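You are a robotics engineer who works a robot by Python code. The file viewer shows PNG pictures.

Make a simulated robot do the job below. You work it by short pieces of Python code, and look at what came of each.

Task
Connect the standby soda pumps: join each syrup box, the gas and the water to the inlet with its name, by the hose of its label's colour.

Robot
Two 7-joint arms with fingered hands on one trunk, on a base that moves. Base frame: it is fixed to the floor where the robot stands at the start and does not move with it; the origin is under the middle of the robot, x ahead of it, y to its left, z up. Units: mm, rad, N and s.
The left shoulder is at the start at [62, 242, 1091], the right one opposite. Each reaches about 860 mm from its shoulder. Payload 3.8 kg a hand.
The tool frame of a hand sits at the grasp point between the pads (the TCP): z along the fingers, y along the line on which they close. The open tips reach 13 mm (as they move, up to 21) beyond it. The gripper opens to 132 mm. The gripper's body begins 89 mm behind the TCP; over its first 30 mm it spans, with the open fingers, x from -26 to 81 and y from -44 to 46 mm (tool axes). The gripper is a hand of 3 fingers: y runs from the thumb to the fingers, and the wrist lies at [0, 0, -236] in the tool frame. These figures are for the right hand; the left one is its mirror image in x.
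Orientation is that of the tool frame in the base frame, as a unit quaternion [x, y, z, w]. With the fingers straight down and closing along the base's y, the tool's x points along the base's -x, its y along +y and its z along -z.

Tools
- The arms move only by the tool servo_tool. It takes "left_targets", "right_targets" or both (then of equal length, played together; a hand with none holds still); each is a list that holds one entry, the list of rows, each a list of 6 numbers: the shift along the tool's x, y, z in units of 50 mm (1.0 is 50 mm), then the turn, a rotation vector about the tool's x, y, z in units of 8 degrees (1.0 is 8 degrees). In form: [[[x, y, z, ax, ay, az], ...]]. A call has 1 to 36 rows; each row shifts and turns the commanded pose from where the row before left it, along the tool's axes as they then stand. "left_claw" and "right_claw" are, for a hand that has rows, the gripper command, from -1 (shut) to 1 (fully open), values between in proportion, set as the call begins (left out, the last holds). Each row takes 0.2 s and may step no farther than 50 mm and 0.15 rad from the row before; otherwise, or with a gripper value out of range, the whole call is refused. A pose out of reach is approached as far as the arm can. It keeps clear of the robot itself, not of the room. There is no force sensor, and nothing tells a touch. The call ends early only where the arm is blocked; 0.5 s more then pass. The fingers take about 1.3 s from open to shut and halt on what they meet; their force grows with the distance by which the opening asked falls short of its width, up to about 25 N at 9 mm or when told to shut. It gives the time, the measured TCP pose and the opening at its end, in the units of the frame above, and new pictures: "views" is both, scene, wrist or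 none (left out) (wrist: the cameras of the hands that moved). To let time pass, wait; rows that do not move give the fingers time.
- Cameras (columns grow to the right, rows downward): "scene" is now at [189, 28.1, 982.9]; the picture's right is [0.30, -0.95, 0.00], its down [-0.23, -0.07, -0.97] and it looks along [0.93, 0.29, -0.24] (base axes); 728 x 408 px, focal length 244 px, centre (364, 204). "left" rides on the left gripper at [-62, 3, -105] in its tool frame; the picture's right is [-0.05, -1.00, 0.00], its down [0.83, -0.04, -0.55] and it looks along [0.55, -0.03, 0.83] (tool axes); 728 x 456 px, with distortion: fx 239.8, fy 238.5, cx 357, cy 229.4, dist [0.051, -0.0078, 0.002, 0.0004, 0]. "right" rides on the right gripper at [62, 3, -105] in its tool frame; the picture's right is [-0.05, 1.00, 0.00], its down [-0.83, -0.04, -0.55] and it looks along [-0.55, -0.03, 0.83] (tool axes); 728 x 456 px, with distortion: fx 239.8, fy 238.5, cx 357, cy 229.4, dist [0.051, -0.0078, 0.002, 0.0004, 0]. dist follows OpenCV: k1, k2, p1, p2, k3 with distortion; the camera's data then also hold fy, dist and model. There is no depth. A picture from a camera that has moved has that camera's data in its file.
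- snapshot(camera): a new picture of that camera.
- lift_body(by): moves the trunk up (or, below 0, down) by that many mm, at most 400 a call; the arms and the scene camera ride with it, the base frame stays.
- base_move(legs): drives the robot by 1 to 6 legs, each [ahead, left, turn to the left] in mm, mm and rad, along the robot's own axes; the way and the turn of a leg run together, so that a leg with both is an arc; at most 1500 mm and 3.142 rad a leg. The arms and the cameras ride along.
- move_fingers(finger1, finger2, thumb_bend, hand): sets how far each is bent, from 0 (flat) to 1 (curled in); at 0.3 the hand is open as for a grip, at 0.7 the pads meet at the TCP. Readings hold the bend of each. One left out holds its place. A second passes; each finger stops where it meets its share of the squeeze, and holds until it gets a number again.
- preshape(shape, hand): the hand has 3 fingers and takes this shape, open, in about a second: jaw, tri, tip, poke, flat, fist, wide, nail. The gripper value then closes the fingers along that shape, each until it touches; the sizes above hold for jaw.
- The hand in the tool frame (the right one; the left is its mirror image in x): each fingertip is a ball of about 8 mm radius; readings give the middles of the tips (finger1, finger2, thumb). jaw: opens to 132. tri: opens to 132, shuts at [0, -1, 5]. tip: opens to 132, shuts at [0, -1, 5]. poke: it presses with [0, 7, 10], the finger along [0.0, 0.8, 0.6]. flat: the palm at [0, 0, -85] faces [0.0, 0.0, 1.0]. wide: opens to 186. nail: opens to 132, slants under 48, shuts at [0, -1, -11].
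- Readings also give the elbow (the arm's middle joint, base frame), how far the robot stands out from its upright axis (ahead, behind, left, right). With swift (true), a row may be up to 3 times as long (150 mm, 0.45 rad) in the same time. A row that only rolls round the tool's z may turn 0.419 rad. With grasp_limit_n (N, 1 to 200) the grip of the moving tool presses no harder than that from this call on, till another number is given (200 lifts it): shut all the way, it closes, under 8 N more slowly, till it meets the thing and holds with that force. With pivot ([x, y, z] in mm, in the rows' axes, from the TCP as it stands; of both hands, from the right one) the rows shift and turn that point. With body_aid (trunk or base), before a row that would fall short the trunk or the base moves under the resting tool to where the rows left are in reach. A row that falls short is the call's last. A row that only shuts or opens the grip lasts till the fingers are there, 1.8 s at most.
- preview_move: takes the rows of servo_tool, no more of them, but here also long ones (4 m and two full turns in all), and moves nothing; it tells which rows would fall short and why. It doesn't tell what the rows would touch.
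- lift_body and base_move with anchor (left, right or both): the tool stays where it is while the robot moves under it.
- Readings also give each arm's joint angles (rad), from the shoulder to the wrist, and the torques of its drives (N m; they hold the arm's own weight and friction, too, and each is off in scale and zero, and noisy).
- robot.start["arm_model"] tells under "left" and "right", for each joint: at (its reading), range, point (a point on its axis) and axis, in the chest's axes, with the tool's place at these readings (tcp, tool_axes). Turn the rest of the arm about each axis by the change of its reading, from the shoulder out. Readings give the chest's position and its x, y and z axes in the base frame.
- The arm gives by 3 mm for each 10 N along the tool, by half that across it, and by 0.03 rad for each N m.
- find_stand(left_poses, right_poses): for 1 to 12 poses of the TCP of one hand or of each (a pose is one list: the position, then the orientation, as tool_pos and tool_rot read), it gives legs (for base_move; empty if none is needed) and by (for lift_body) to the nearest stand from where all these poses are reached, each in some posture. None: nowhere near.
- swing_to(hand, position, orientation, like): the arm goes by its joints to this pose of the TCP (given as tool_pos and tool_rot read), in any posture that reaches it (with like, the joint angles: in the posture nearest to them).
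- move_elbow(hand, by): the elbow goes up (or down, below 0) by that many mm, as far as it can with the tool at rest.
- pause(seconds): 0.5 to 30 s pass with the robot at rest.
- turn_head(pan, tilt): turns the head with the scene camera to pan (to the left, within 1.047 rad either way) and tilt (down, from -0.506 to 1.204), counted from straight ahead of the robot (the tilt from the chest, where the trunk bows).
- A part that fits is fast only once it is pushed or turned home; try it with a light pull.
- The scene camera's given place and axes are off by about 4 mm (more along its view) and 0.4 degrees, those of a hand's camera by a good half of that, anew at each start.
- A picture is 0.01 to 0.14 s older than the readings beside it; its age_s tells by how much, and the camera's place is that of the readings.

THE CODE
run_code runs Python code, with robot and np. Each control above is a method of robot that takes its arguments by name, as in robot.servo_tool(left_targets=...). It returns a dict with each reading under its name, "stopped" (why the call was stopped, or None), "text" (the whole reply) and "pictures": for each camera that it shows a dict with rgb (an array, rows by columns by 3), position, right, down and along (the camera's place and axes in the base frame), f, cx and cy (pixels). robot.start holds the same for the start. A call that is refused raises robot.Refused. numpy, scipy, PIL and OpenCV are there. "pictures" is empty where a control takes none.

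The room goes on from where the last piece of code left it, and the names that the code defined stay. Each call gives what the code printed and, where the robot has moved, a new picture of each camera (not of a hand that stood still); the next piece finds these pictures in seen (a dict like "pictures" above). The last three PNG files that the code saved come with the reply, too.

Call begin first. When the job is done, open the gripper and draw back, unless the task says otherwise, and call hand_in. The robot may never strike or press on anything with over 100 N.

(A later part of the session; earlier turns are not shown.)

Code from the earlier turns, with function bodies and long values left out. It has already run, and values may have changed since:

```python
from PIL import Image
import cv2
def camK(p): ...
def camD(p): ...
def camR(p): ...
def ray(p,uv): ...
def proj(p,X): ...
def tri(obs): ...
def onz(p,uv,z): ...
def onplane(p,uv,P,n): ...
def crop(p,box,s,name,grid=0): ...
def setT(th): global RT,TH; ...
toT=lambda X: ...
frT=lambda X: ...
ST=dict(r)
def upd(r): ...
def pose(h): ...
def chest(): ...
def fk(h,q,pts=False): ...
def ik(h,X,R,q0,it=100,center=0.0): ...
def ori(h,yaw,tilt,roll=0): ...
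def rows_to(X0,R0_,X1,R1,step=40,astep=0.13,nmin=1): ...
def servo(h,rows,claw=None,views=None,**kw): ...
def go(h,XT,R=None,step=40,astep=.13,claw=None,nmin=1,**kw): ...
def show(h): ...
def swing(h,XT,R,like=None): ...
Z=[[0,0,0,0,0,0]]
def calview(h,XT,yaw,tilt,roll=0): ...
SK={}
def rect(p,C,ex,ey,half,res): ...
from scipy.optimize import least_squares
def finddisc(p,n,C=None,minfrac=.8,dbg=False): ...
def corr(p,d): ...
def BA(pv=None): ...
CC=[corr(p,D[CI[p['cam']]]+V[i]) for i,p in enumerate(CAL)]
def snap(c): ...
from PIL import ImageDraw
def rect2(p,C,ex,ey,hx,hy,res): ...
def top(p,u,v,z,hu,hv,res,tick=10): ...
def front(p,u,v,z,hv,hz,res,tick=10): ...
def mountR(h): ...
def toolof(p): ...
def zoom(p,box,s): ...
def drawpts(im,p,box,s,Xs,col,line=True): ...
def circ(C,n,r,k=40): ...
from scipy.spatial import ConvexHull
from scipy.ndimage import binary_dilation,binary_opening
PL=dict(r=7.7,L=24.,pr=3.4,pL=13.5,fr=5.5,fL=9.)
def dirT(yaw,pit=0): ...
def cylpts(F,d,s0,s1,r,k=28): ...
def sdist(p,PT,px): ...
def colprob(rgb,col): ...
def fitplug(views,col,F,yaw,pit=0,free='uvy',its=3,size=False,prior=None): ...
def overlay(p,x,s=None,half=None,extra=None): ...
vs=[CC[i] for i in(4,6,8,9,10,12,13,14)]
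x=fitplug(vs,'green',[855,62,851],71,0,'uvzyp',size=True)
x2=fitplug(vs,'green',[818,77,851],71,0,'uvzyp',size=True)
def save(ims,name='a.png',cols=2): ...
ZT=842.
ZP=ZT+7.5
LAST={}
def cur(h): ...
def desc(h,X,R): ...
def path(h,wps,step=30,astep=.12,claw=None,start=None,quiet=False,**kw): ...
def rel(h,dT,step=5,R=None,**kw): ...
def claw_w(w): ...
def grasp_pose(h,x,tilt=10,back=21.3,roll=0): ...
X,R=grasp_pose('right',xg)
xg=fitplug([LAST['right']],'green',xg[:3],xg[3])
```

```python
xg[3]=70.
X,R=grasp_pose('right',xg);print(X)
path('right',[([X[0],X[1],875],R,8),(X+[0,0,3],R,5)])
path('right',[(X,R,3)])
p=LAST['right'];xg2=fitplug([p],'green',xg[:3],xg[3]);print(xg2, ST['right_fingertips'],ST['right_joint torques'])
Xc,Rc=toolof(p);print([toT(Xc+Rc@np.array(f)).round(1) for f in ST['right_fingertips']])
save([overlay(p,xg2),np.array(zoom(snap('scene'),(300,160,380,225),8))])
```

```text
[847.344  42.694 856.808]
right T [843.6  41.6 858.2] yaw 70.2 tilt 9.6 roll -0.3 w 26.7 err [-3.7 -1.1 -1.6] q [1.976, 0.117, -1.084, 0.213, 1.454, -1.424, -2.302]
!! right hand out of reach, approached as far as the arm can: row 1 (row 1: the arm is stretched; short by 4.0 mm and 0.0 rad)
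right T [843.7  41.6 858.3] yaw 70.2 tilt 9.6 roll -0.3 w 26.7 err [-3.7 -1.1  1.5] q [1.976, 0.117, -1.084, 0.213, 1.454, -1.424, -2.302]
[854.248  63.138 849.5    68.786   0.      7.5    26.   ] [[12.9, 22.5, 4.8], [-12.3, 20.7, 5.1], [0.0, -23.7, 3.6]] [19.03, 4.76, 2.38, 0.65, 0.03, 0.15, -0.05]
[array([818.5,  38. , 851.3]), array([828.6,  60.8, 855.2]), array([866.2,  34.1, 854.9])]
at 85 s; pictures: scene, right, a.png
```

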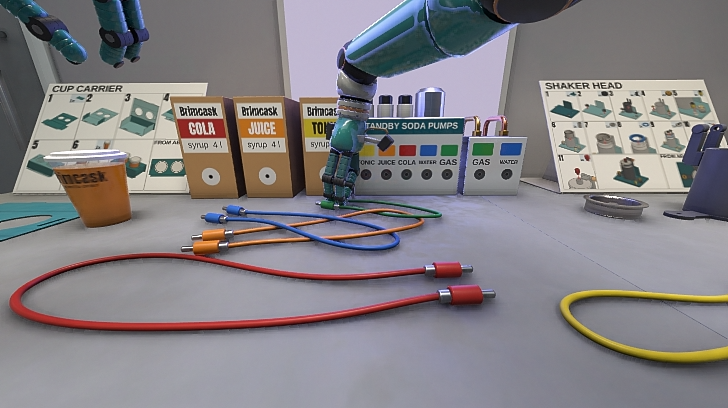

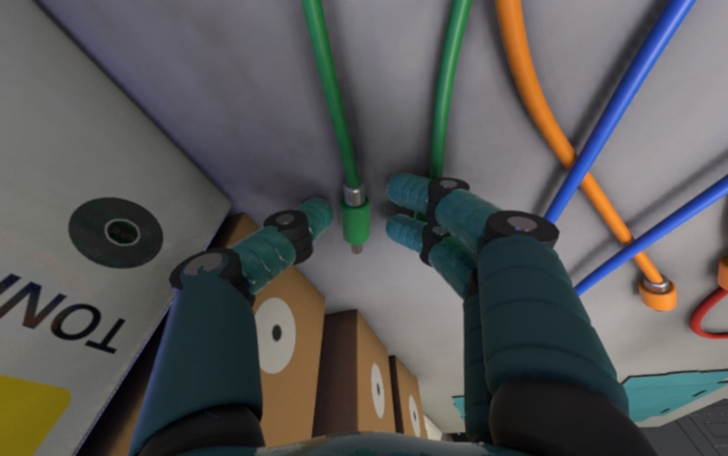

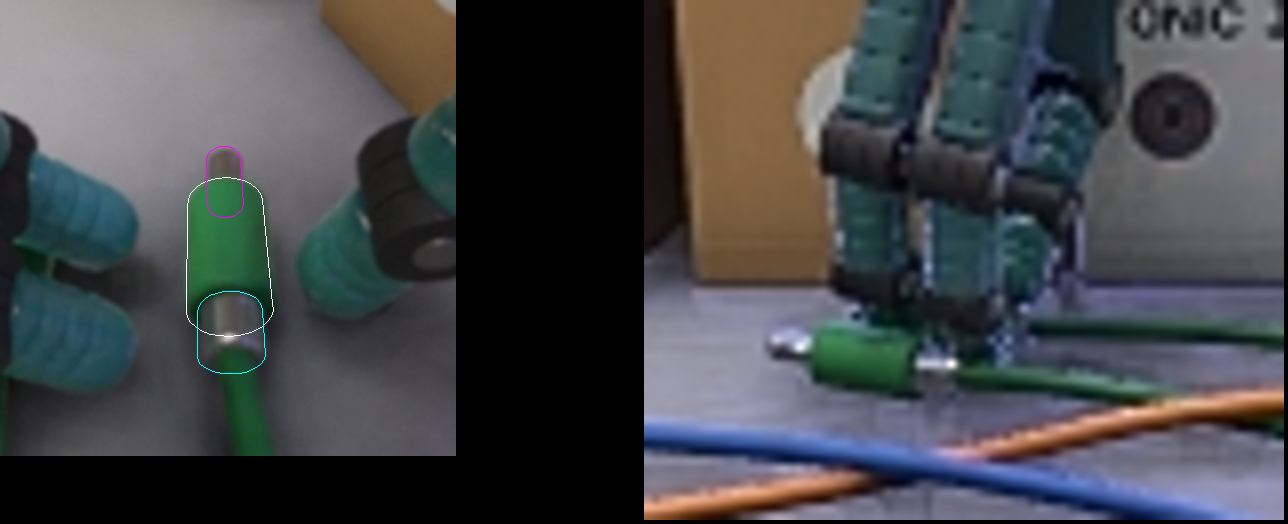

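```python
X,R=cur('right');T_=toT(X)
path('right',[(T_+[-3,0,50],R,10),([740,-40,960],ori('right',20,15),25),([700,-120,960],ori('right',0,15),25)])
path('left',[([600,220,1060],ori('left',0,25))])
r=upd(robot.base_move(legs=[[55,0,0]]));print(ST['robot x, y, heading'],toT(ST['chest position']))
def discs(p,names=None,minfrac=.8):
    return [(n,uv) for n in (names or SK) for uv in [finddisc(p,n,minfrac=minfrac)] if uv is not None]
def resid(p):
    for n,uv in discs(p):
        X=toT(onplane(p,uv,frT(SK[n]),frT([1,0,0])));print(p['cam'],n,(X-SK[n]).round(1),end='; ')
    print()
for c in('right','left','scene'):resid(snap(c))
```

```text
right T [ 702.8 -119.7  958. ] yaw -0.1 tilt 14.7 roll 0.3 w 26.7 err [ 2.8  0.3 -2. ] q [1.831, 1.019, -1.08, 1.895, 1.443, -1.642, -0.297]
left T [ 602.1  224.3 1059.7] yaw 0.3 tilt 25.1 roll 0.3 w 26.1 err [ 2.1  4.3 -0.3] q [1.859, 1.524, -0.813, 2.351, 1.682, -1.674, -0.265]
[219.5, 71.2, 0.313] [ 260.845   -0.809 1105.4  ]
right pG [ 0.  -1.3 -0.2]; right pW [-0.  -1.3 -0.3]; right pC [-0.  -1.1 -0.2]; right juice [-0.  -1.2 -0.2]; 
left pG [0.  1.4 2.5]; left pW [-0.   1.2  2.4]; left pC [-0.   1.   2.4]; left pJ [-0.   0.8  2.3]; left juice [-0.   0.7  2.1]; 
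scene water [ 0.  -0.4  0.3]; scene gas [-0.  -0.3  0.3]; scene pG [-0.  -0.3  0.2]; scene pW [-0.  -0.3  0.3]; scene pC [-0.  -0.3  0.3]; scene pJ [ 0.  -0.1  0.2]; scene pT [ 0.  -0.3  0.4]; scene tonic [-0.   0.1  0.3]; scene juice [-0.   0.3  0.1]; scene cola [-0.   0.6  0. ];
at 93 s; pictures: scene, right, left
```

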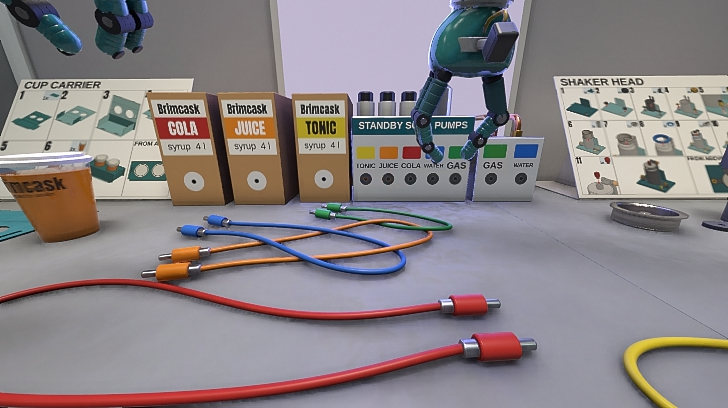

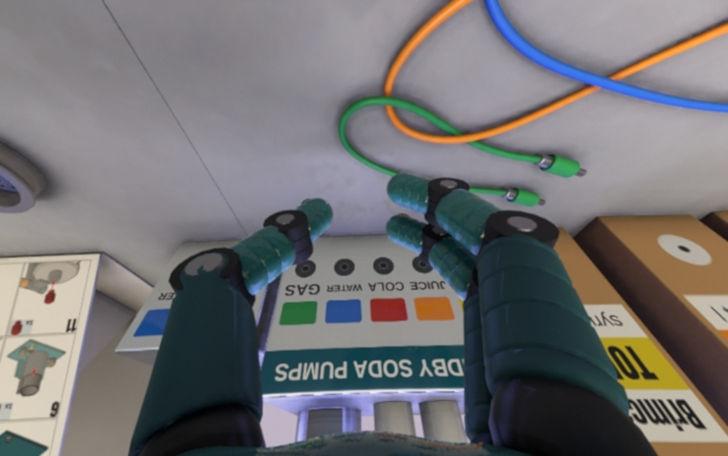

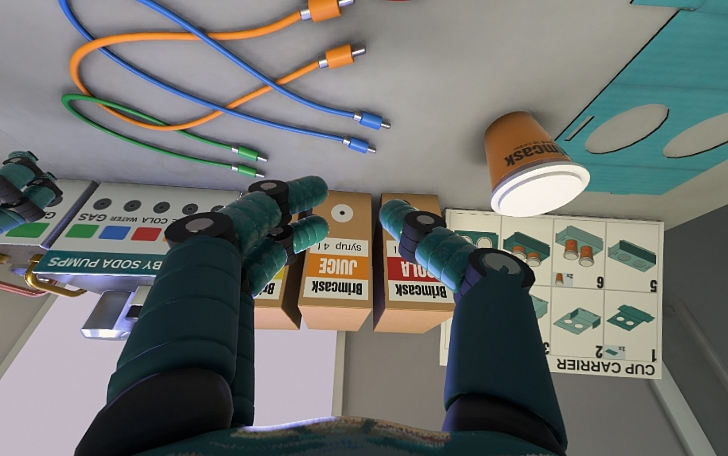

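```python
def hover(h,col,x,w=27,tilt=10,back=21.3,via=None,zh=890):
    X,R=grasp_pose(h,x,tilt,back)
    path(h,(via or [])+[([X[0],X[1],940],R),([X[0],X[1],zh],R,12)],claw=claw_w(w))
    x2=fitplug([LAST[h]],col,[x[0],x[1],ZP],x[3]);print('plug',x2[:5].round(1));return x2
def down(h,col,x,tilt=10,back=21.3):
    X,R=grasp_pose(h,x,tilt,back)
    path(h,[([X[0],X[1],875],R,8),(X+[0,0,5],R,5)],quiet=True)
    x2=fitplug([LAST[h]],col,[x[0],x[1],ZP],x[3]);print('plug',x2[:5].round(1))
    if np.linalg.norm(x2[:2]-x[:2])<3:x=np.r_[(x2[:2]+x[:2])/2,x[2:]]
    X,R=grasp_pose(h,x,tilt,back)
    path(h,[(X,R,3)]);return x
xg=hover('right','green',xg,via=[([760,-40,960],ori('right',50,12))])
xg[3]=69.5
xg=down('right','green',xg)
save([overlay(LAST['right'],xg),np.array(zoom(snap('scene'),(290,170,370,235),8))])
```

```text
right T [848.1  43.6 888.5] yaw 70.1 tilt 10.0 roll 0.2 w 26.7 err [ 0.7  0.9 -1.5] q [1.899, 0.428, -1.15, 0.956, 1.506, -1.484, -1.874]
plug [855.4  63.7 849.5  68.3   0. ]
plug [857.9  64.  849.5  68.4   0. ]
right T [846.8  43.8 855.6] yaw 69.0 tilt 10.0 roll 0.4 w 27.0 err [-2.1  0.7 -1.3] q [1.848, 0.412, -1.162, 0.956, 1.473, -1.44, -1.859]
at 101 s; pictures: scene, right, a.png
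```

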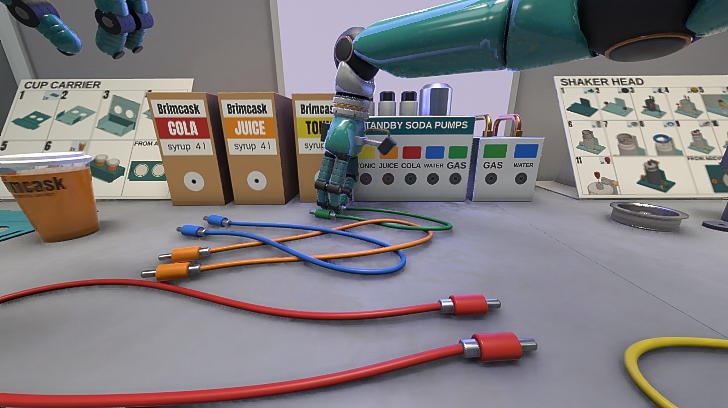

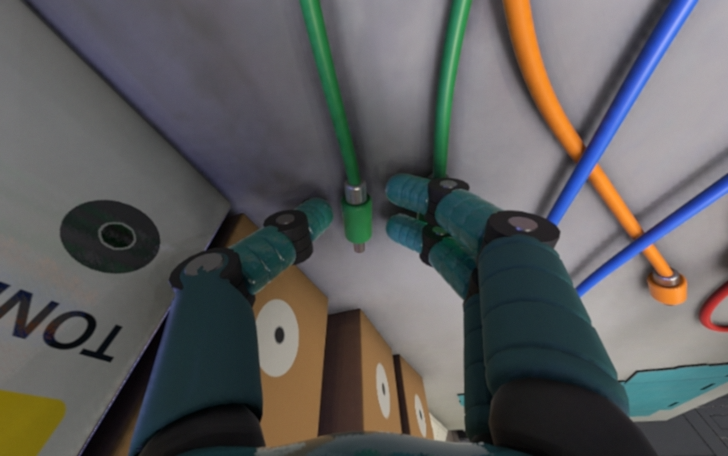

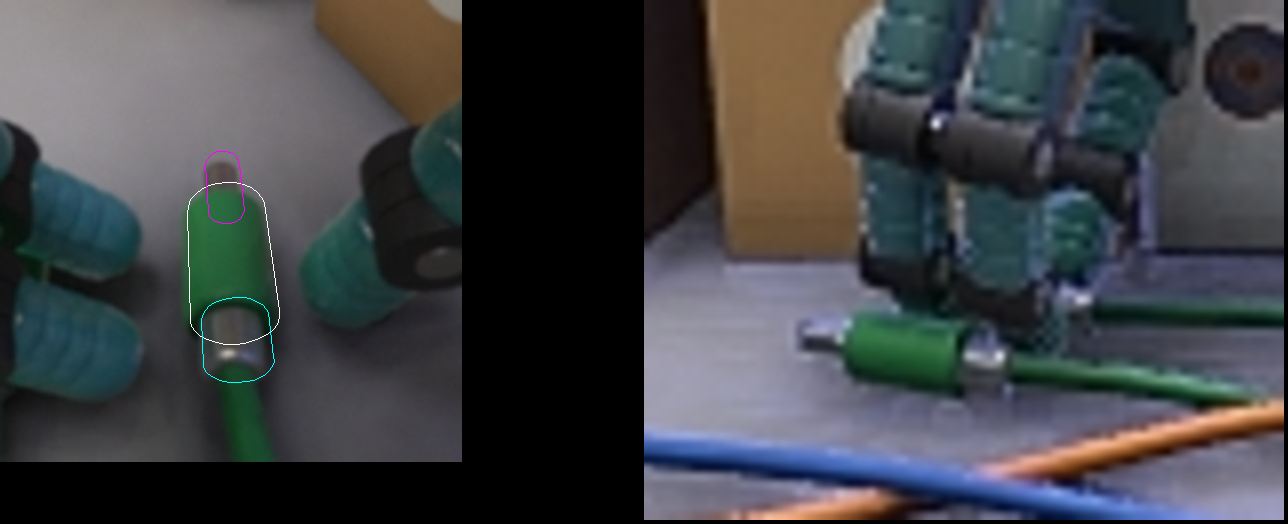

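```python
r=servo('right',Z*3,claw=-1);print(ST['right_gripper_width'],ST['right_fingertips'],ST['right_bend'])
a=snap('right')
rel('right',[-5,0,30],step=6)
print(ST['right_gripper_width'],ST['right_fingertips'],ST['right_bend'])
b=LAST['right'];box=(300,160,420,280)
save([np.array(zoom(a,box,6))[::-1,::-1],np.array(zoom(b,box,6))[::-1,::-1],np.array(zoom(snap('scene'),(295,155,375,235),9))],cols=3)
```

```text
9.2 [[12.0, 12.0, 3.8], [-12.0, 12.4, 5.2], [-0.1, -12.1, 2.8]] [0.68, 0.67, 0.68]
right T [841.4  41.5 884.1] yaw 69.1 tilt 10.1 roll 0.2 w 9.1 err [ 0.5 -2.2 -1.8] q [1.878, 0.442, -1.138, 1.009, 1.484, -1.485, -1.826]
9.1 [[12.0, 12.0, 3.8], [-12.0, 12.4, 5.2], [-0.1, -12.1, 2.8]] [0.68, 0.67, 0.68]
at 106 s; pictures: scene, right, a.png
```

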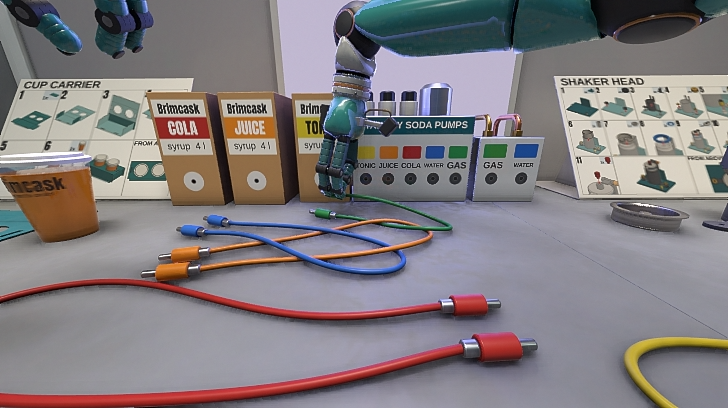

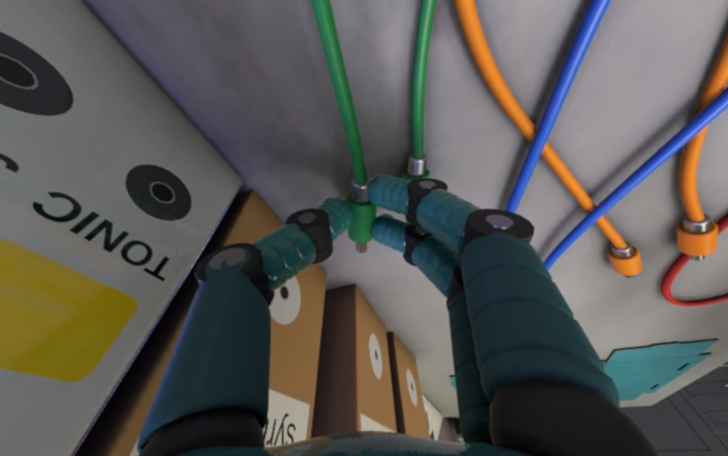

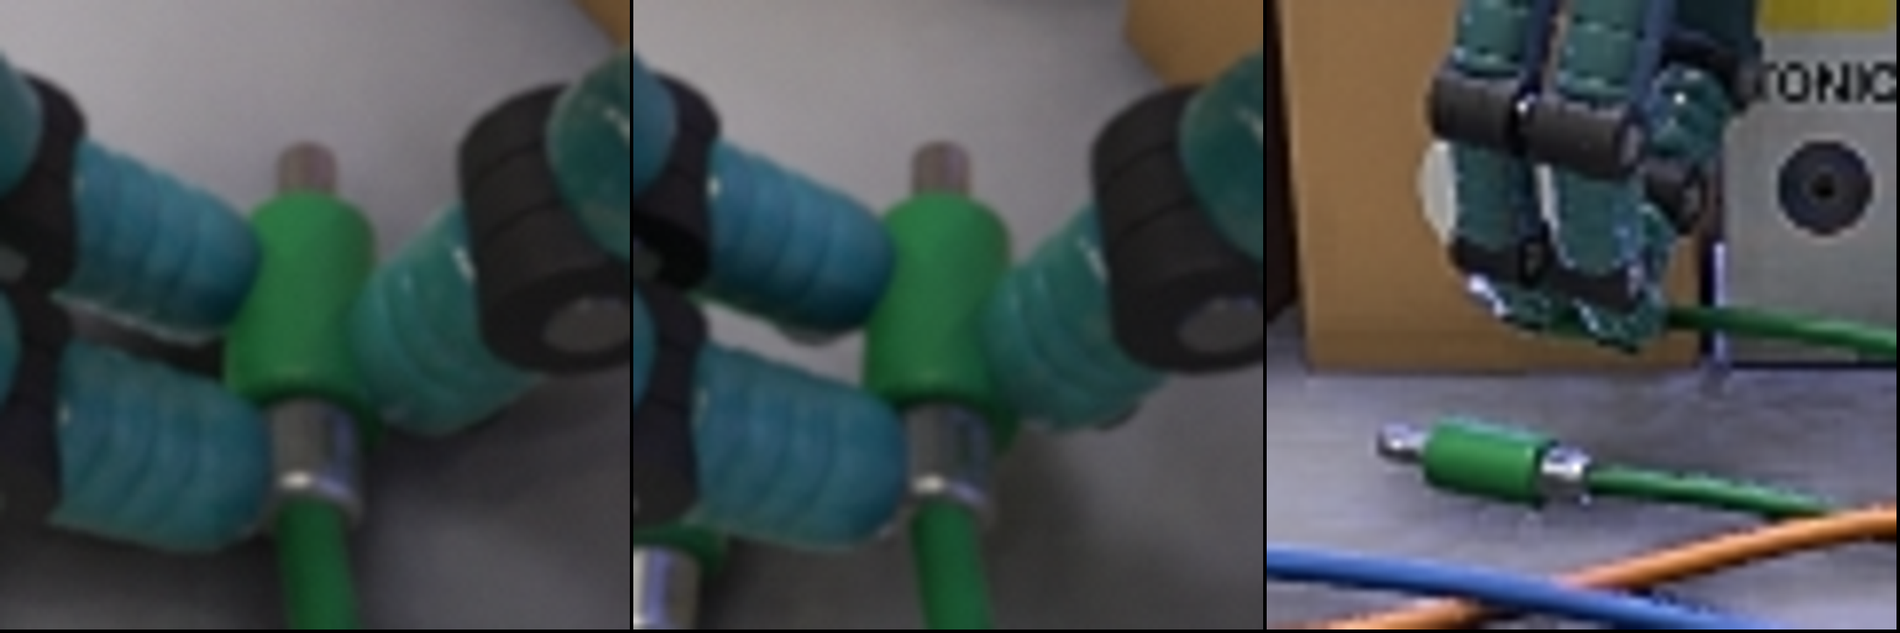

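```python
path('right',[([830,30,930],ori('right',66,10),12),([830,-80,950],ori('right',25,10),15),([830,-180,930],ori('right',0,10),15),([835,-260,905],ori('right',-1,10),15)],astep=.08)
print(ST['right_gripper_width'])
```

```text
right T [ 835.2 -260.2  904.7] yaw -0.6 tilt 9.9 roll -0.1 w 0.0 err [ 0.2 -0.2 -0.3] q [1.684, 1.152, -1.093, 1.525, 1.461, -1.518, -0.808]
0.0
at 113 s; pictures: scene, right
```

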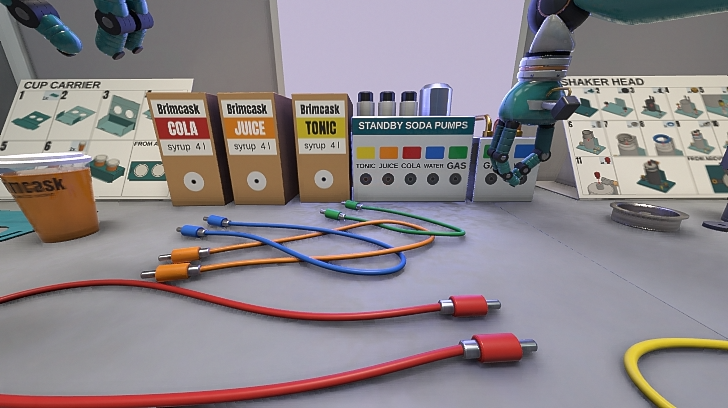

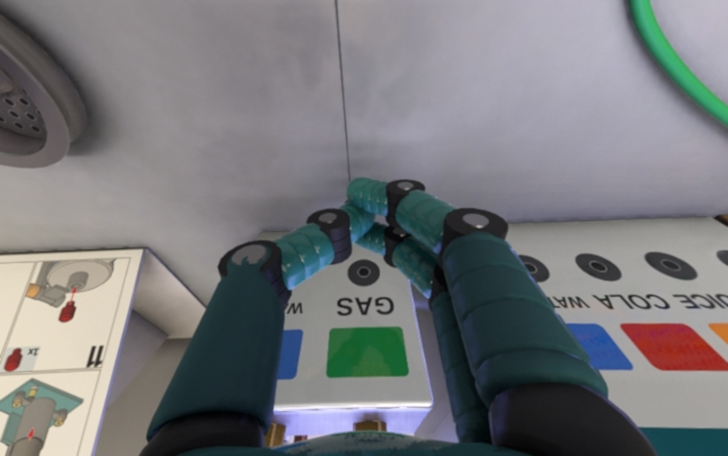

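```python
path('right',[([760,-200,960],ori('right',0,5)),([580,0,960],ori('right',0,0))],claw=claw_w(15))
upd(robot.turn_head(pan=0,tilt=0.0))
def handrect(p,X,R,xo,half=70,res=.2,zc=-30):
    C=toT(X+R@np.array([xo,0,zc]));im=Image.fromarray(rect2(p,C,-toT(R[:,1]),toT(R[:,2]),half,55,res));d=ImageDraw.Draw(im,'RGBA')
    for y in range(-60,61,10):
        d.line([(half-y)/res,0,(half-y)/res,im.height],fill=(255,255,0,70));d.text(((half-y)/res+2,0),str(y),fill=(255,0,0))
    for z in range(-80,21,10):
        d.line([0,(z-zc+55)/res,im.width,(z-zc+55)/res],fill=(255,255,0,70));d.text((0,(z-zc+55)/res),str(z),fill=(255,0,0))
    for f in ST['right_fingertips']:
        cx,cy=(half-f[1])/res,(f[2]-zc+55)/res;d.ellipse([cx-8/res,cy-8/res,cx+8/res,cy+8/res],outline=(255,255,255,160))
    return np.array(im)
ims=[]
for sh in('jaw','tri','tip','nail'):
    upd(robot.preshape(shape=sh,hand='right'));servo('right',Z,claw=claw_w(13))
    X,R=cur('right');s=snap('scene');ims.append(handrect(s,X,R,6,res=.16));print(sh,ST['right_gripper_width'],ST['right_fingertips'])
save(ims)
```

```text
right T [582.    2.  961.9] yaw -0.3 tilt 0.0 roll -0.1 w 15.0 err [2.  2.  1.9] q [1.977, 0.695, -1.107, 2.063, 1.749, -1.707, 0.255]
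jaw 11.9 [[11.3, 14.8, 4.3], [-12.2, 14.0, 5.2], [0.4, -16.3, 5.2]]
tri 14.0 [[11.6, 11.7, 4.1], [-12.1, 11.7, 4.8], [-0.3, -14.9, 2.1]]
tip 15.0 [[11.8, 12.6, 3.9], [-11.5, 11.8, 3.7], [0.0, -15.3, 3.3]]
nail 13.6 [[11.4, 14.6, -11.6], [-12.1, 15.2, -9.8], [0.3, -15.8, -12.2]]
at 133 s; pictures: scene, right, a.png
```

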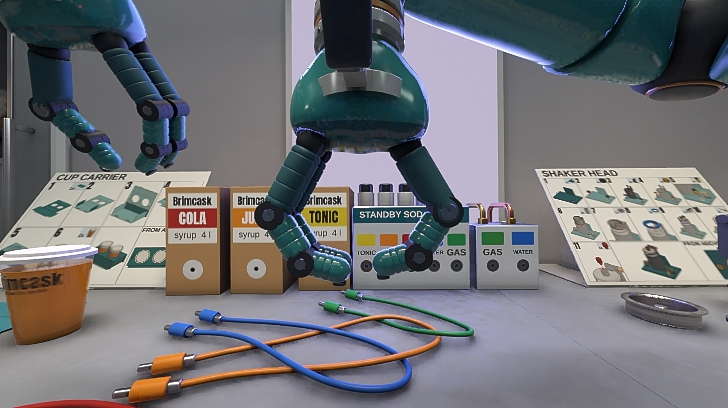

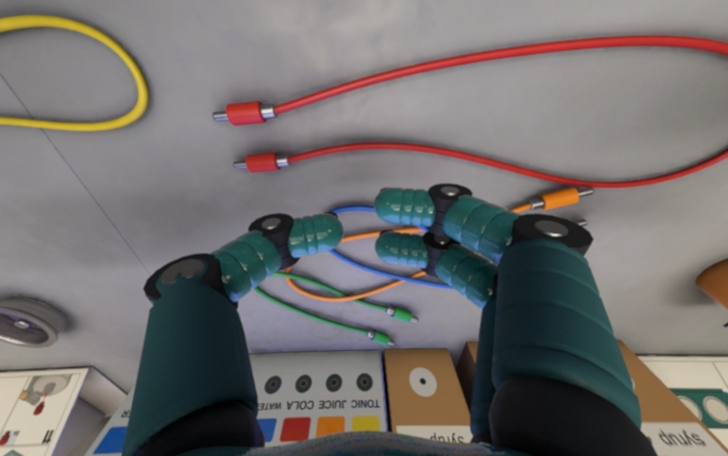

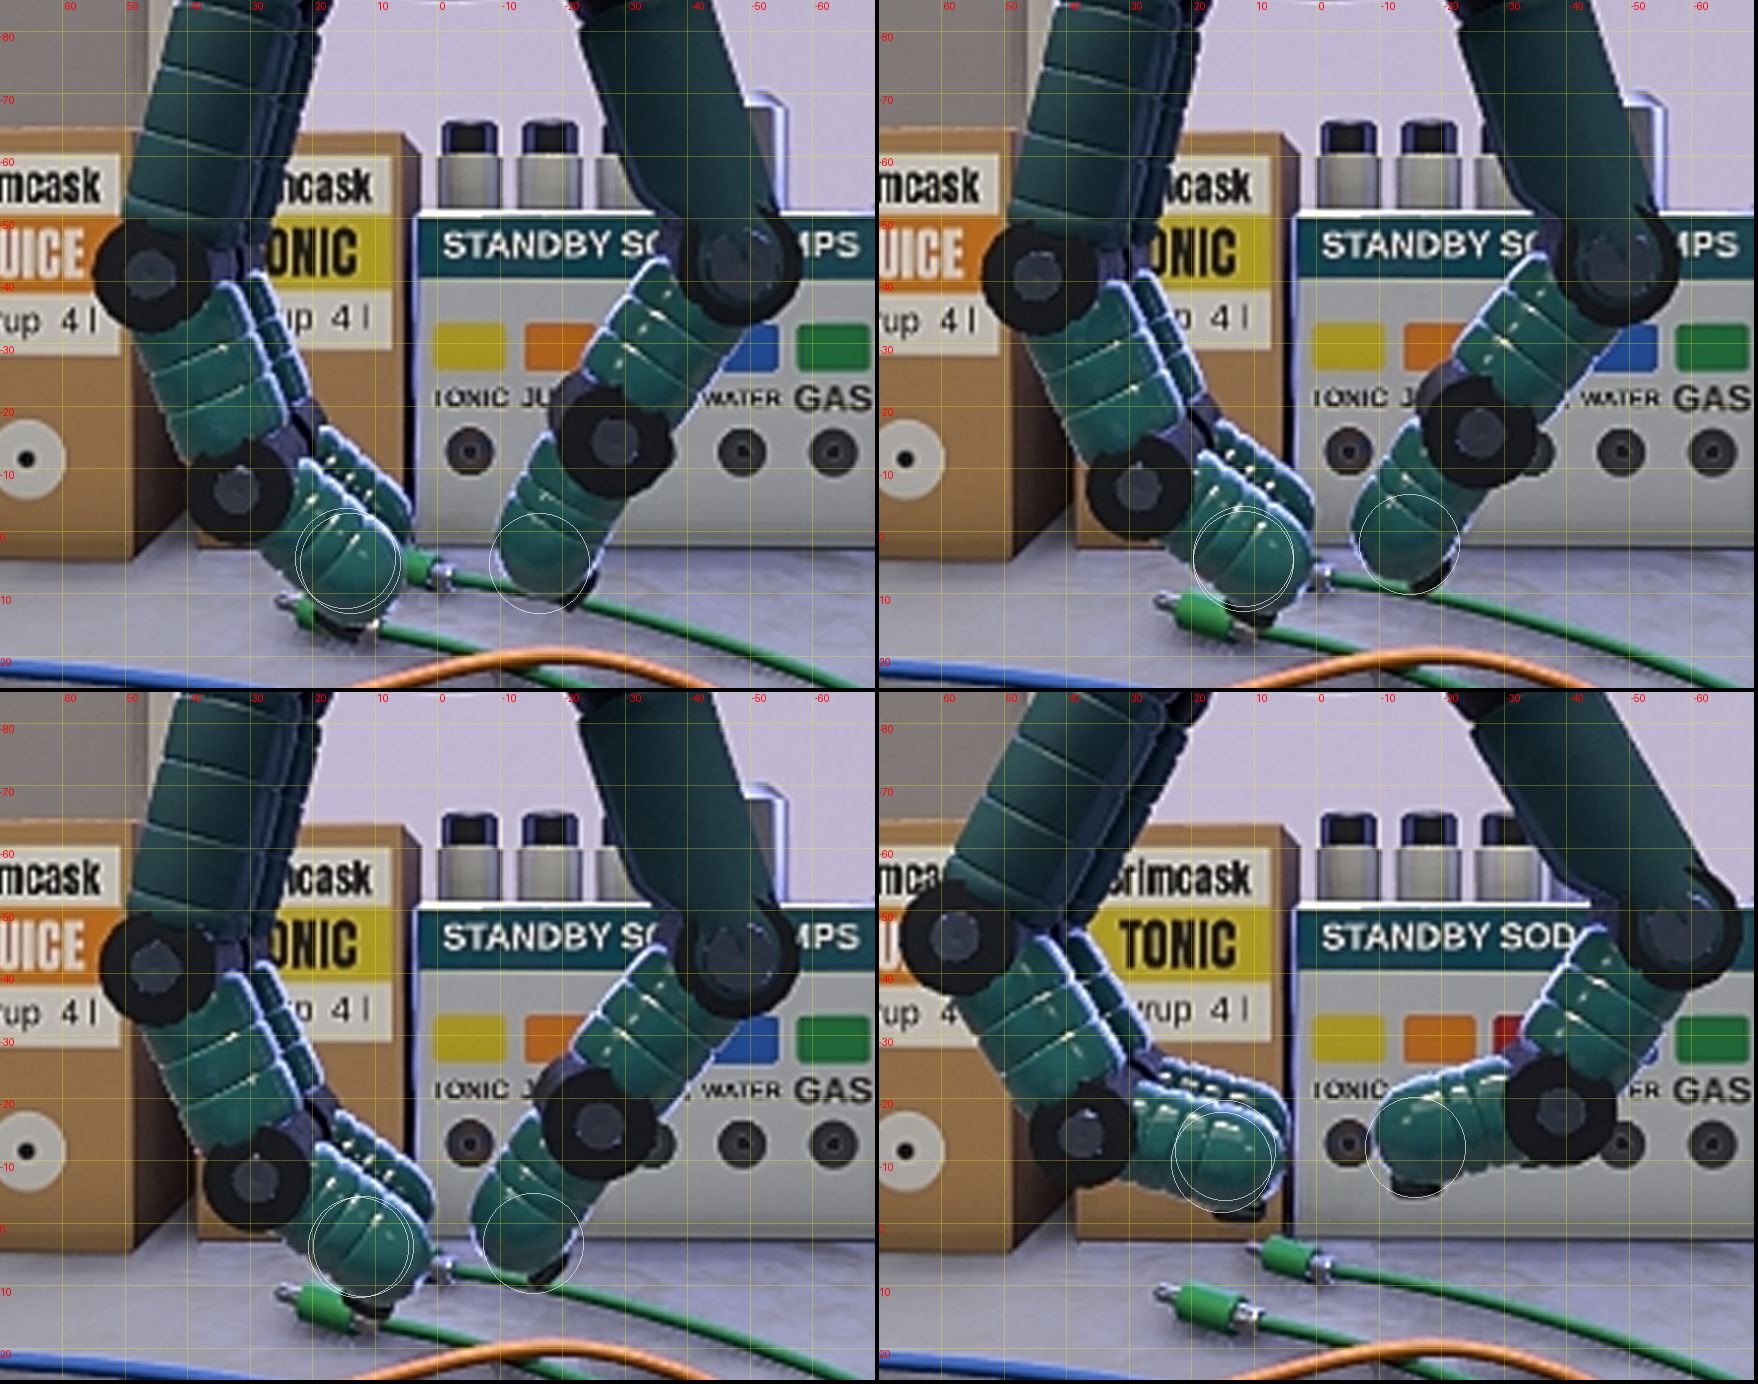

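```python
upd(robot.preshape(shape='jaw',hand='right'))
path('right',[([660,-200,1000],ori('right',0,10))],claw=claw_w(24))
upd(robot.turn_head(pan=0,tilt=0.35))
path('left',[([740,60,1060],ori('left',0,-10))],claw=1)
p=LAST['left']
save([top(p,720,50,ZP,210,330,.36,50)])
```

```text
right T [ 660.7 -197.2  997.8] yaw 0.2 tilt 10.4 roll -0.1 w 25.2 err [ 0.7  2.8 -2.2] q [1.826, 1.351, -0.96, 2.206, 1.721, -1.691, -0.274]
left T [ 739.3   60.  1061.9] yaw 0.2 tilt -10.0 roll 0.2 w 131.8 err [-0.7 -0.   1.9] q [2.278, 0.791, -1.349, 1.283, 2.053, -1.843, -0.503]
at 140 s; pictures: scene, right, left, a.png
```

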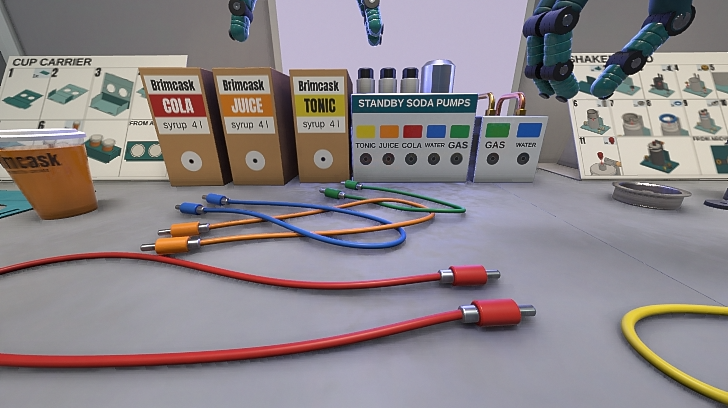

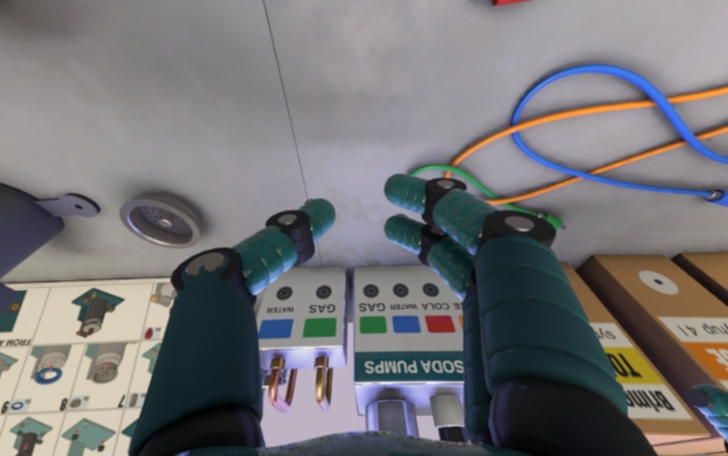

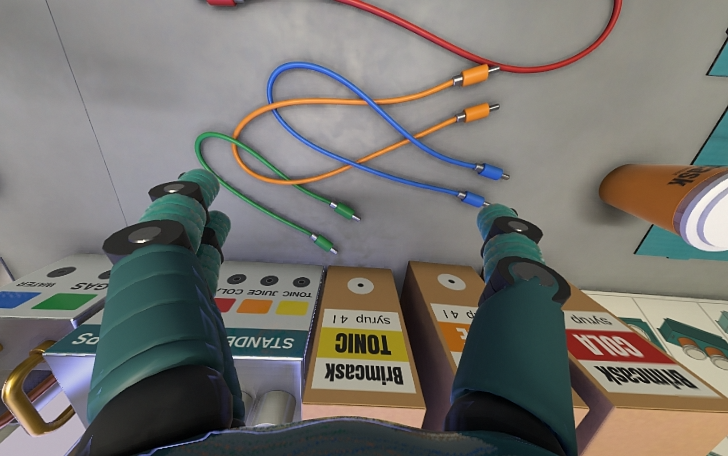

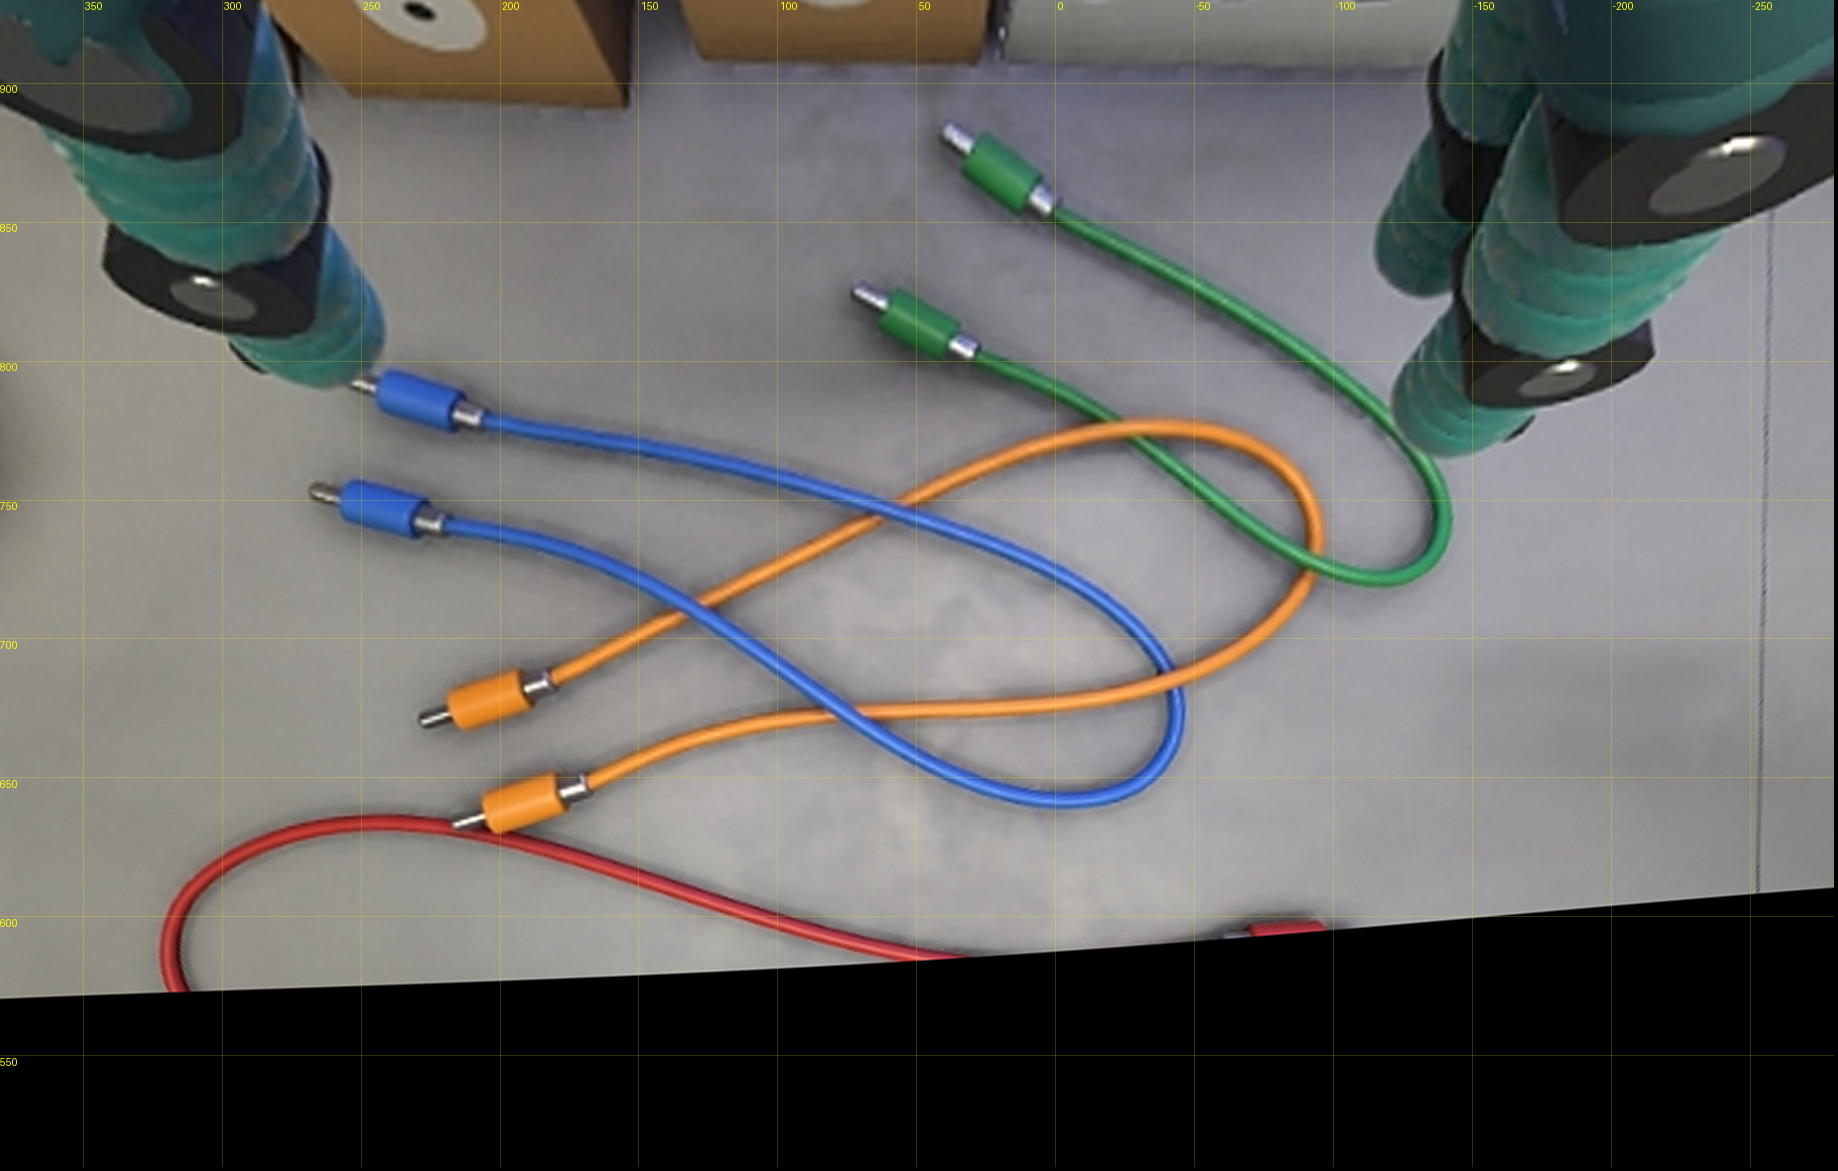

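```python
path('left',[([660,220,1050],ori('left',0,10))],claw=claw_w(24))
path('right',[([700,-230,900],ori('right',0,0)),([700,-230,863],None,8)])
def tq(h,n=4):
    a=[]
    for i in range(n):
        r=robot.snapshot(camera=h)
        if h+'_joint torques' not in r:r=robot.pause(seconds=.5)
        upd(r);a.append(r[h+'_joint torques'])
    return np.mean(a,0)
def wrench(h,dtau):
    x,r_,P_,A=fk(h,ST[h+'_joint angles'],True);J=np.cross(A,(x-P_)/1000)
    return toT(np.linalg.lstsq(J,-dtau,rcond=None)[0])
def tipshift(a,b,boxes):
    o=[]
    for bx in boxes:
        A=cv2.cvtColor(a['rgb'],cv2.COLOR_RGB2GRAY).astype(np.float32);B=cv2.cvtColor(b['rgb'],cv2.COLOR_RGB2GRAY).astype(np.float32)
        A=A[bx[1]:bx[3],bx[0]:bx[2]];B=B[bx[1]:bx[3],bx[0]:bx[2]]
        try:o.append(cv2.findTransformECC(A,B,np.eye(2,3,dtype=np.float32),cv2.MOTION_TRANSLATION)[1][:,2])
        except Exception as e:o.append([np.nan]*2)
    return np.array(o).round(2).ravel()
t0=tq('right');p0=LAST['right'];bxs=[(415,172,470,205),(270,205,315,240)]
for i in range(7):
    servo('right',[[0,0,1.5/50,0,0,0]]);upd(robot.pause(seconds=.5));X,R=cur('right');t=tq('right');F=wrench('right',t-t0)
    print(i,toT(X).round(1),ST['right_tool_pos'][2],F.round(1),(t-t0).round(2),tipshift(p0,LAST['right'],bxs),np.array(ST['right_fingertips'])[:,2])
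    if F[2]>9:break
```

```text
left T [ 659.8  220.5 1049.8] yaw -0.1 tilt 10.0 roll -0.1 w 24.3 err [-0.2  0.5 -0.2] q [2.178, 1.485, -1.229, 2.133, 1.892, -1.651, -0.405]
right T [ 700.4 -230.7  862.2] yaw -0.0 tilt -0.1 roll -0.0 w 25.9 err [ 0.4 -0.7 -0.8] q [1.576, 1.285, -1.082, 1.976, 1.569, -1.557, -0.513]
0 [ 699.6 -231.2  861.3] 860.0 [ 0.2  0.2 -0.5] [ 0.1   0.17  0.08  0.08  0.01  0.   -0.03] [ 0.   -0.01 -0.01 -0.  ] [5.  4.9 3.5]
1 [ 699.4 -231.6  857.6] 859.2 [0.1 0.3 0.1] [-0.15  0.18 -0.11  0.03 -0.02  0.02 -0.02] [ 0.02 -0.04 -0.02 -0.03] [5.  4.9 3.5]
2 [ 699.  -229.3  858.1] 859.2 [ 0.2  0.2 -0.1] [-0.11  0.13  0.02  0.08 -0.    0.01  0.01] [ 0.03 -0.07  0.02 -0.  ] [5.  4.9 3.5]
3 [ 700.7 -231.9  856.5] 856.6 [0.  0.1 0.1] [ 0.01  0.08 -0.12 -0.01 -0.01  0.01 -0.01] [ 0.07 -0.08 -0.06 -0.06] [5.  4.9 3.5]
4 [ 698.8 -231.2  856.1] 854.8 [ 0.4  0.1 -0.3] [-0.    0.08  0.06  0.18 -0.02 -0.   -0.02] [ 0.05 -0.04 -0.11 -0.06] [5.  4.9 3.5]
5 [ 700.2 -232.5  854.4] 854.6 [0.2 0.4 2.6] [-1.07 -0.17 -0.96 -0.02 -0.05 -0.13 -0.02] [ 0.55 -0.03 -0.11 -0.06] [5.  5.2 3.5]
6 [ 700.2 -232.2  854.2] 854.6 [0.2 0.  5. ] [-2.09 -0.56 -1.59  0.1  -0.04 -0.04 -0.01] [ 0.27  0.02 -0.09 -0.07] [5.1 5.2 3.5]
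at 169 s; pictures: scene, right, left
```

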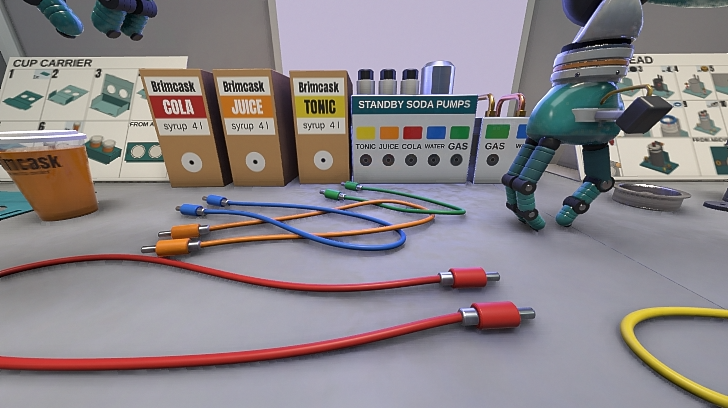

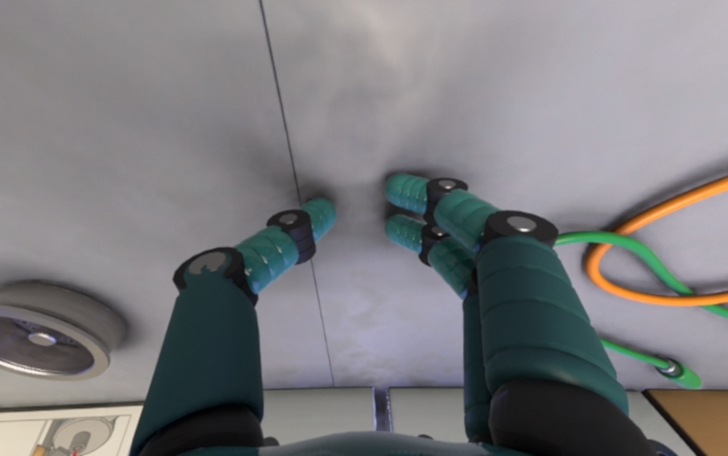

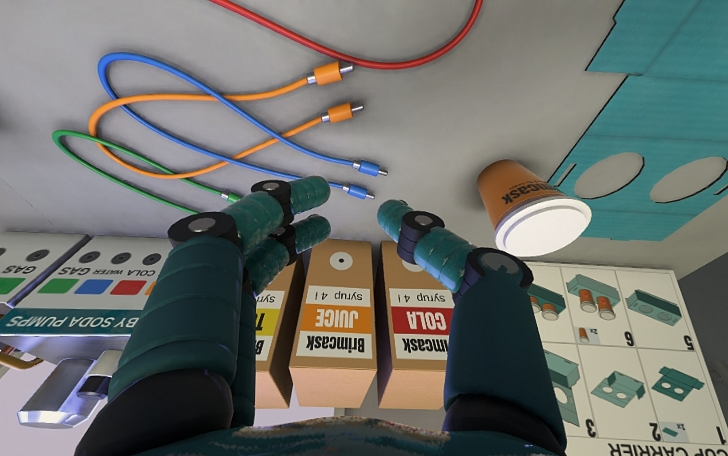

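```python
ZT=841.4;ZP=ZT+7.5
rel('right',[0,0,40],step=10,quiet=True);path('right',[([680,-230,980],ori('right',0,10))])
SG={'right':1,'left':-1}
def grasp_pose(h,x,tilt=8,back=21.5,roll=7):
    d=dirT(x[3]);R=ori(h,x[3],tilt,roll*SG[h]);Rt=RT.T@R
    X=np.array(x[:3],float)-d*back;X[2]=ZP
    X=X-Rt@np.array([0,0,4.5])
    lo=min((Rt@np.array(f))[2] for f in([12,19,5],[-12,19,5],[0,-20,3.6]))
    X[2]=ZT+8.1-lo
    return X,R
def hover(h,col,x,w=24,via=None,zh=890,**g):
    X,R=grasp_pose(h,x,**g)
    path(h,(via or [])+[([X[0],X[1],940],R),([X[0],X[1],zh],R,12)],claw=claw_w(w))
    x2=fitplug([LAST[h]],col,[x[0],x[1],ZP],x[3]);print('plug',x2[:5].round(1));return x2
def nudge(h,dT,n=1,**kw):
    R=toolof(LAST[h])[1];row=list(map(float,R.T@frT(dT)/50/n))+[0,0,0]
    servo(h,[row]*n,**kw);upd(robot.pause(seconds=.5));return cur(h)
def down(h,col,x,fz=3.,**g):
    X,R=grasp_pose(h,x,**g)
    path(h,[([X[0],X[1],X[2]+14],R,8)],quiet=True)
    x2=fitplug([LAST[h]],col,[x[0],x[1],ZP],x[3]);print('plug',x2[:5].round(1))
    if np.linalg.norm(x2[:2]-x[:2])<3.5:x=np.r_[x2[:2],x[2:]]
    X,R=grasp_pose(h,x,**g)
    path(h,[(X+[0,0,4],R,4)],start=toolof(LAST[h]),quiet=True)
    t0=tq(h)
    for i in range(7):
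        Xc,Rc=nudge(h,[0,0,-1.5]);F=wrench(h,tq(h,3)-t0);print('  z %.1f'%toT(Xc)[2],F.round(1))
        if F[2]>fz:break
    print(desc(h,Xc,Rc),'target',X.round(1));return x
def inhand(h,x):
    X,R=toolof(LAST[h]);F=R.T@(frT(x[:3])-X);d=R.T@frT(dirT(x[3],x[4]));return F,d
def closeup(h,s=6):return np.array(zoom(LAST[h],(305,165,415,275),s))[::-1,::-1]
def scenezoom(XT,half=40,s=8):
    p=snap('scene');c=proj(p,frT(XT)).astype(int);return np.array(zoom(p,(c[0]-half,c[1]-half,c[0]+half,c[1]+half),s))
xb=hover('left','blue',[751,255,ZP,77,0],via=[([720,220,980],ori('left',60,8))])
save([overlay(LAST['left'],xb)])
```

```text
right T [ 680.  -229.7  982.2] yaw -0.1 tilt 10.1 roll -0.2 w 25.5 err [-0.   0.3  2.2] q [1.759, 1.426, -0.941, 2.159, 1.691, -1.663, -0.4]
left T [746.3 232.6 889.6] yaw 77.8 tilt 8.0 roll 6.8 w 24.2 err [ 0.8 -1.  -0.4] q [1.976, 1.278, -1.513, 1.925, 1.543, -1.415, 0.873]
plug [746.9 253.1 848.9  75.1   0. ]
at 176 s; pictures: scene, right, left, a.png
```

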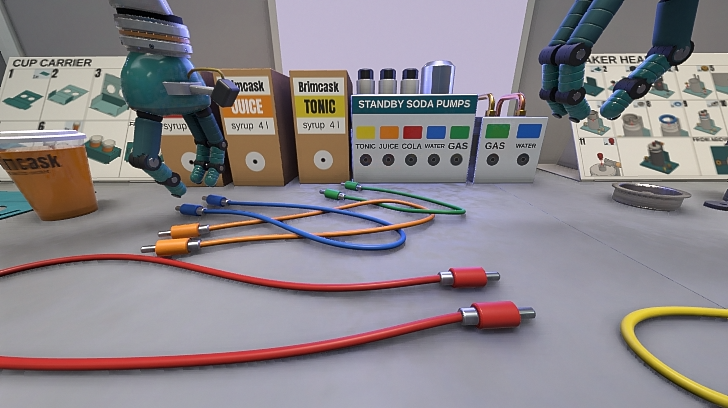

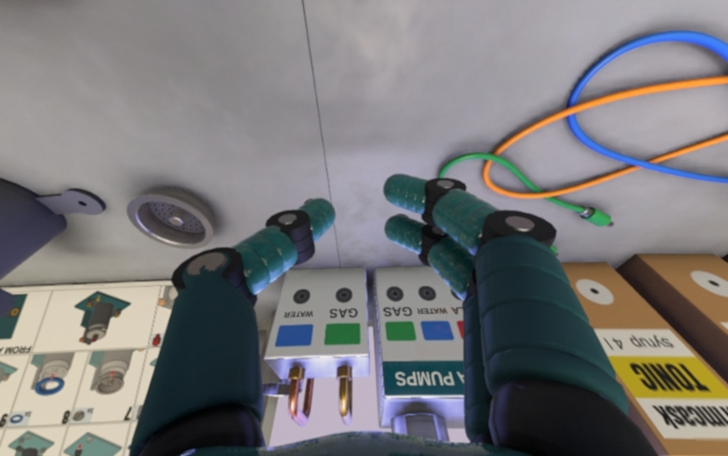

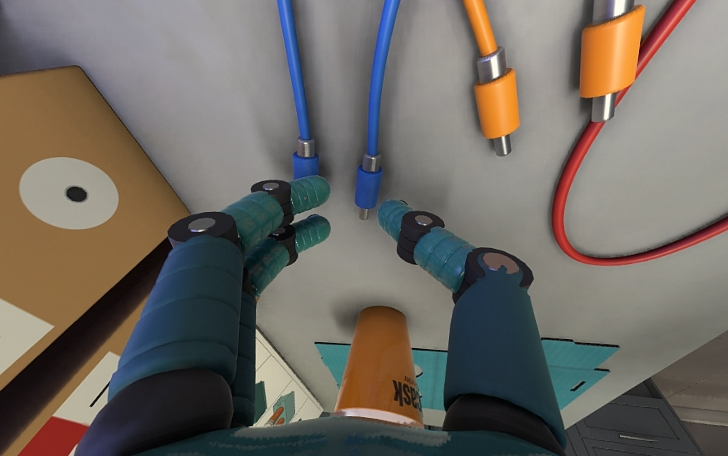

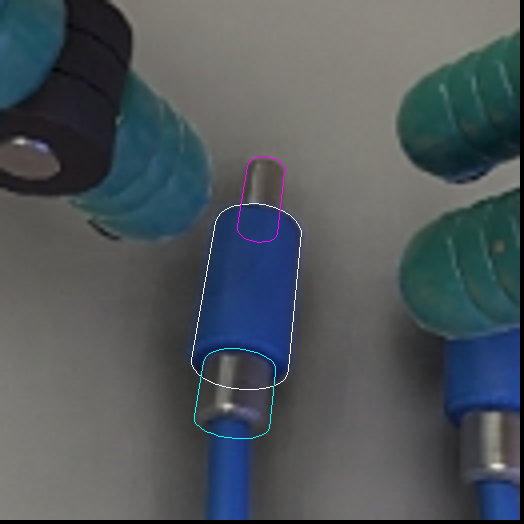

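```python
xb=down('left','blue',xb)
ims=[closeup('left')]
r=servo('left',Z*3,claw=-1);cur('left');print(ST['left_gripper_width'],ST['left_fingertips'],ST['left_bend']);ims.append(closeup('left'))
rel('left',[0,0,35],step=5);print(ST['left_gripper_width'],ST['left_fingertips'],ST['left_bend']);ims.append(closeup('left'))
upd(robot.pause(seconds=5));cur('left');print(ST['left_gripper_width'],ST['left_fingertips'],ST['left_bend']);ims.append(closeup('left'))
ims.append(scenezoom([745,235,885]))
save(ims,cols=3)
```

```text
plug [747.9 255.9 848.9  74.9   0. ]
  z 857.6 [0.  0.3 2.1]
  z 857.7 [-0.1  0.7  5.1]
left T [741.8 232.8 857.7] yaw 76.1 tilt 7.8 roll 7.1 w 23.7 target [741.7 234.7 855.5]
9.1 [[-12.0, 9.9, 5.2], [12.6, 10.5, 5.4], [0.2, -12.7, 3.3]] [0.69, 0.68, 0.67]
left T [741.5 233.1 891. ] yaw 76.2 tilt 7.7 roll 7.3 w 0.0 err [0.3 0.6 0.1] q [1.974, 1.297, -1.513, 1.96, 1.538, -1.4, 0.86]
0.0 [[-11.0, 3.6, 5.0], [12.0, 5.5, 5.1], [-0.8, -6.9, 4.0]] [0.71, 0.71, 0.7]
0.0 [[-11.9, -0.2, 3.0], [12.0, 1.6, 3.0], [0.6, -1.5, 2.2]] [0.73, 0.73, 0.73]
at 195 s; pictures: scene, left, a.png
```

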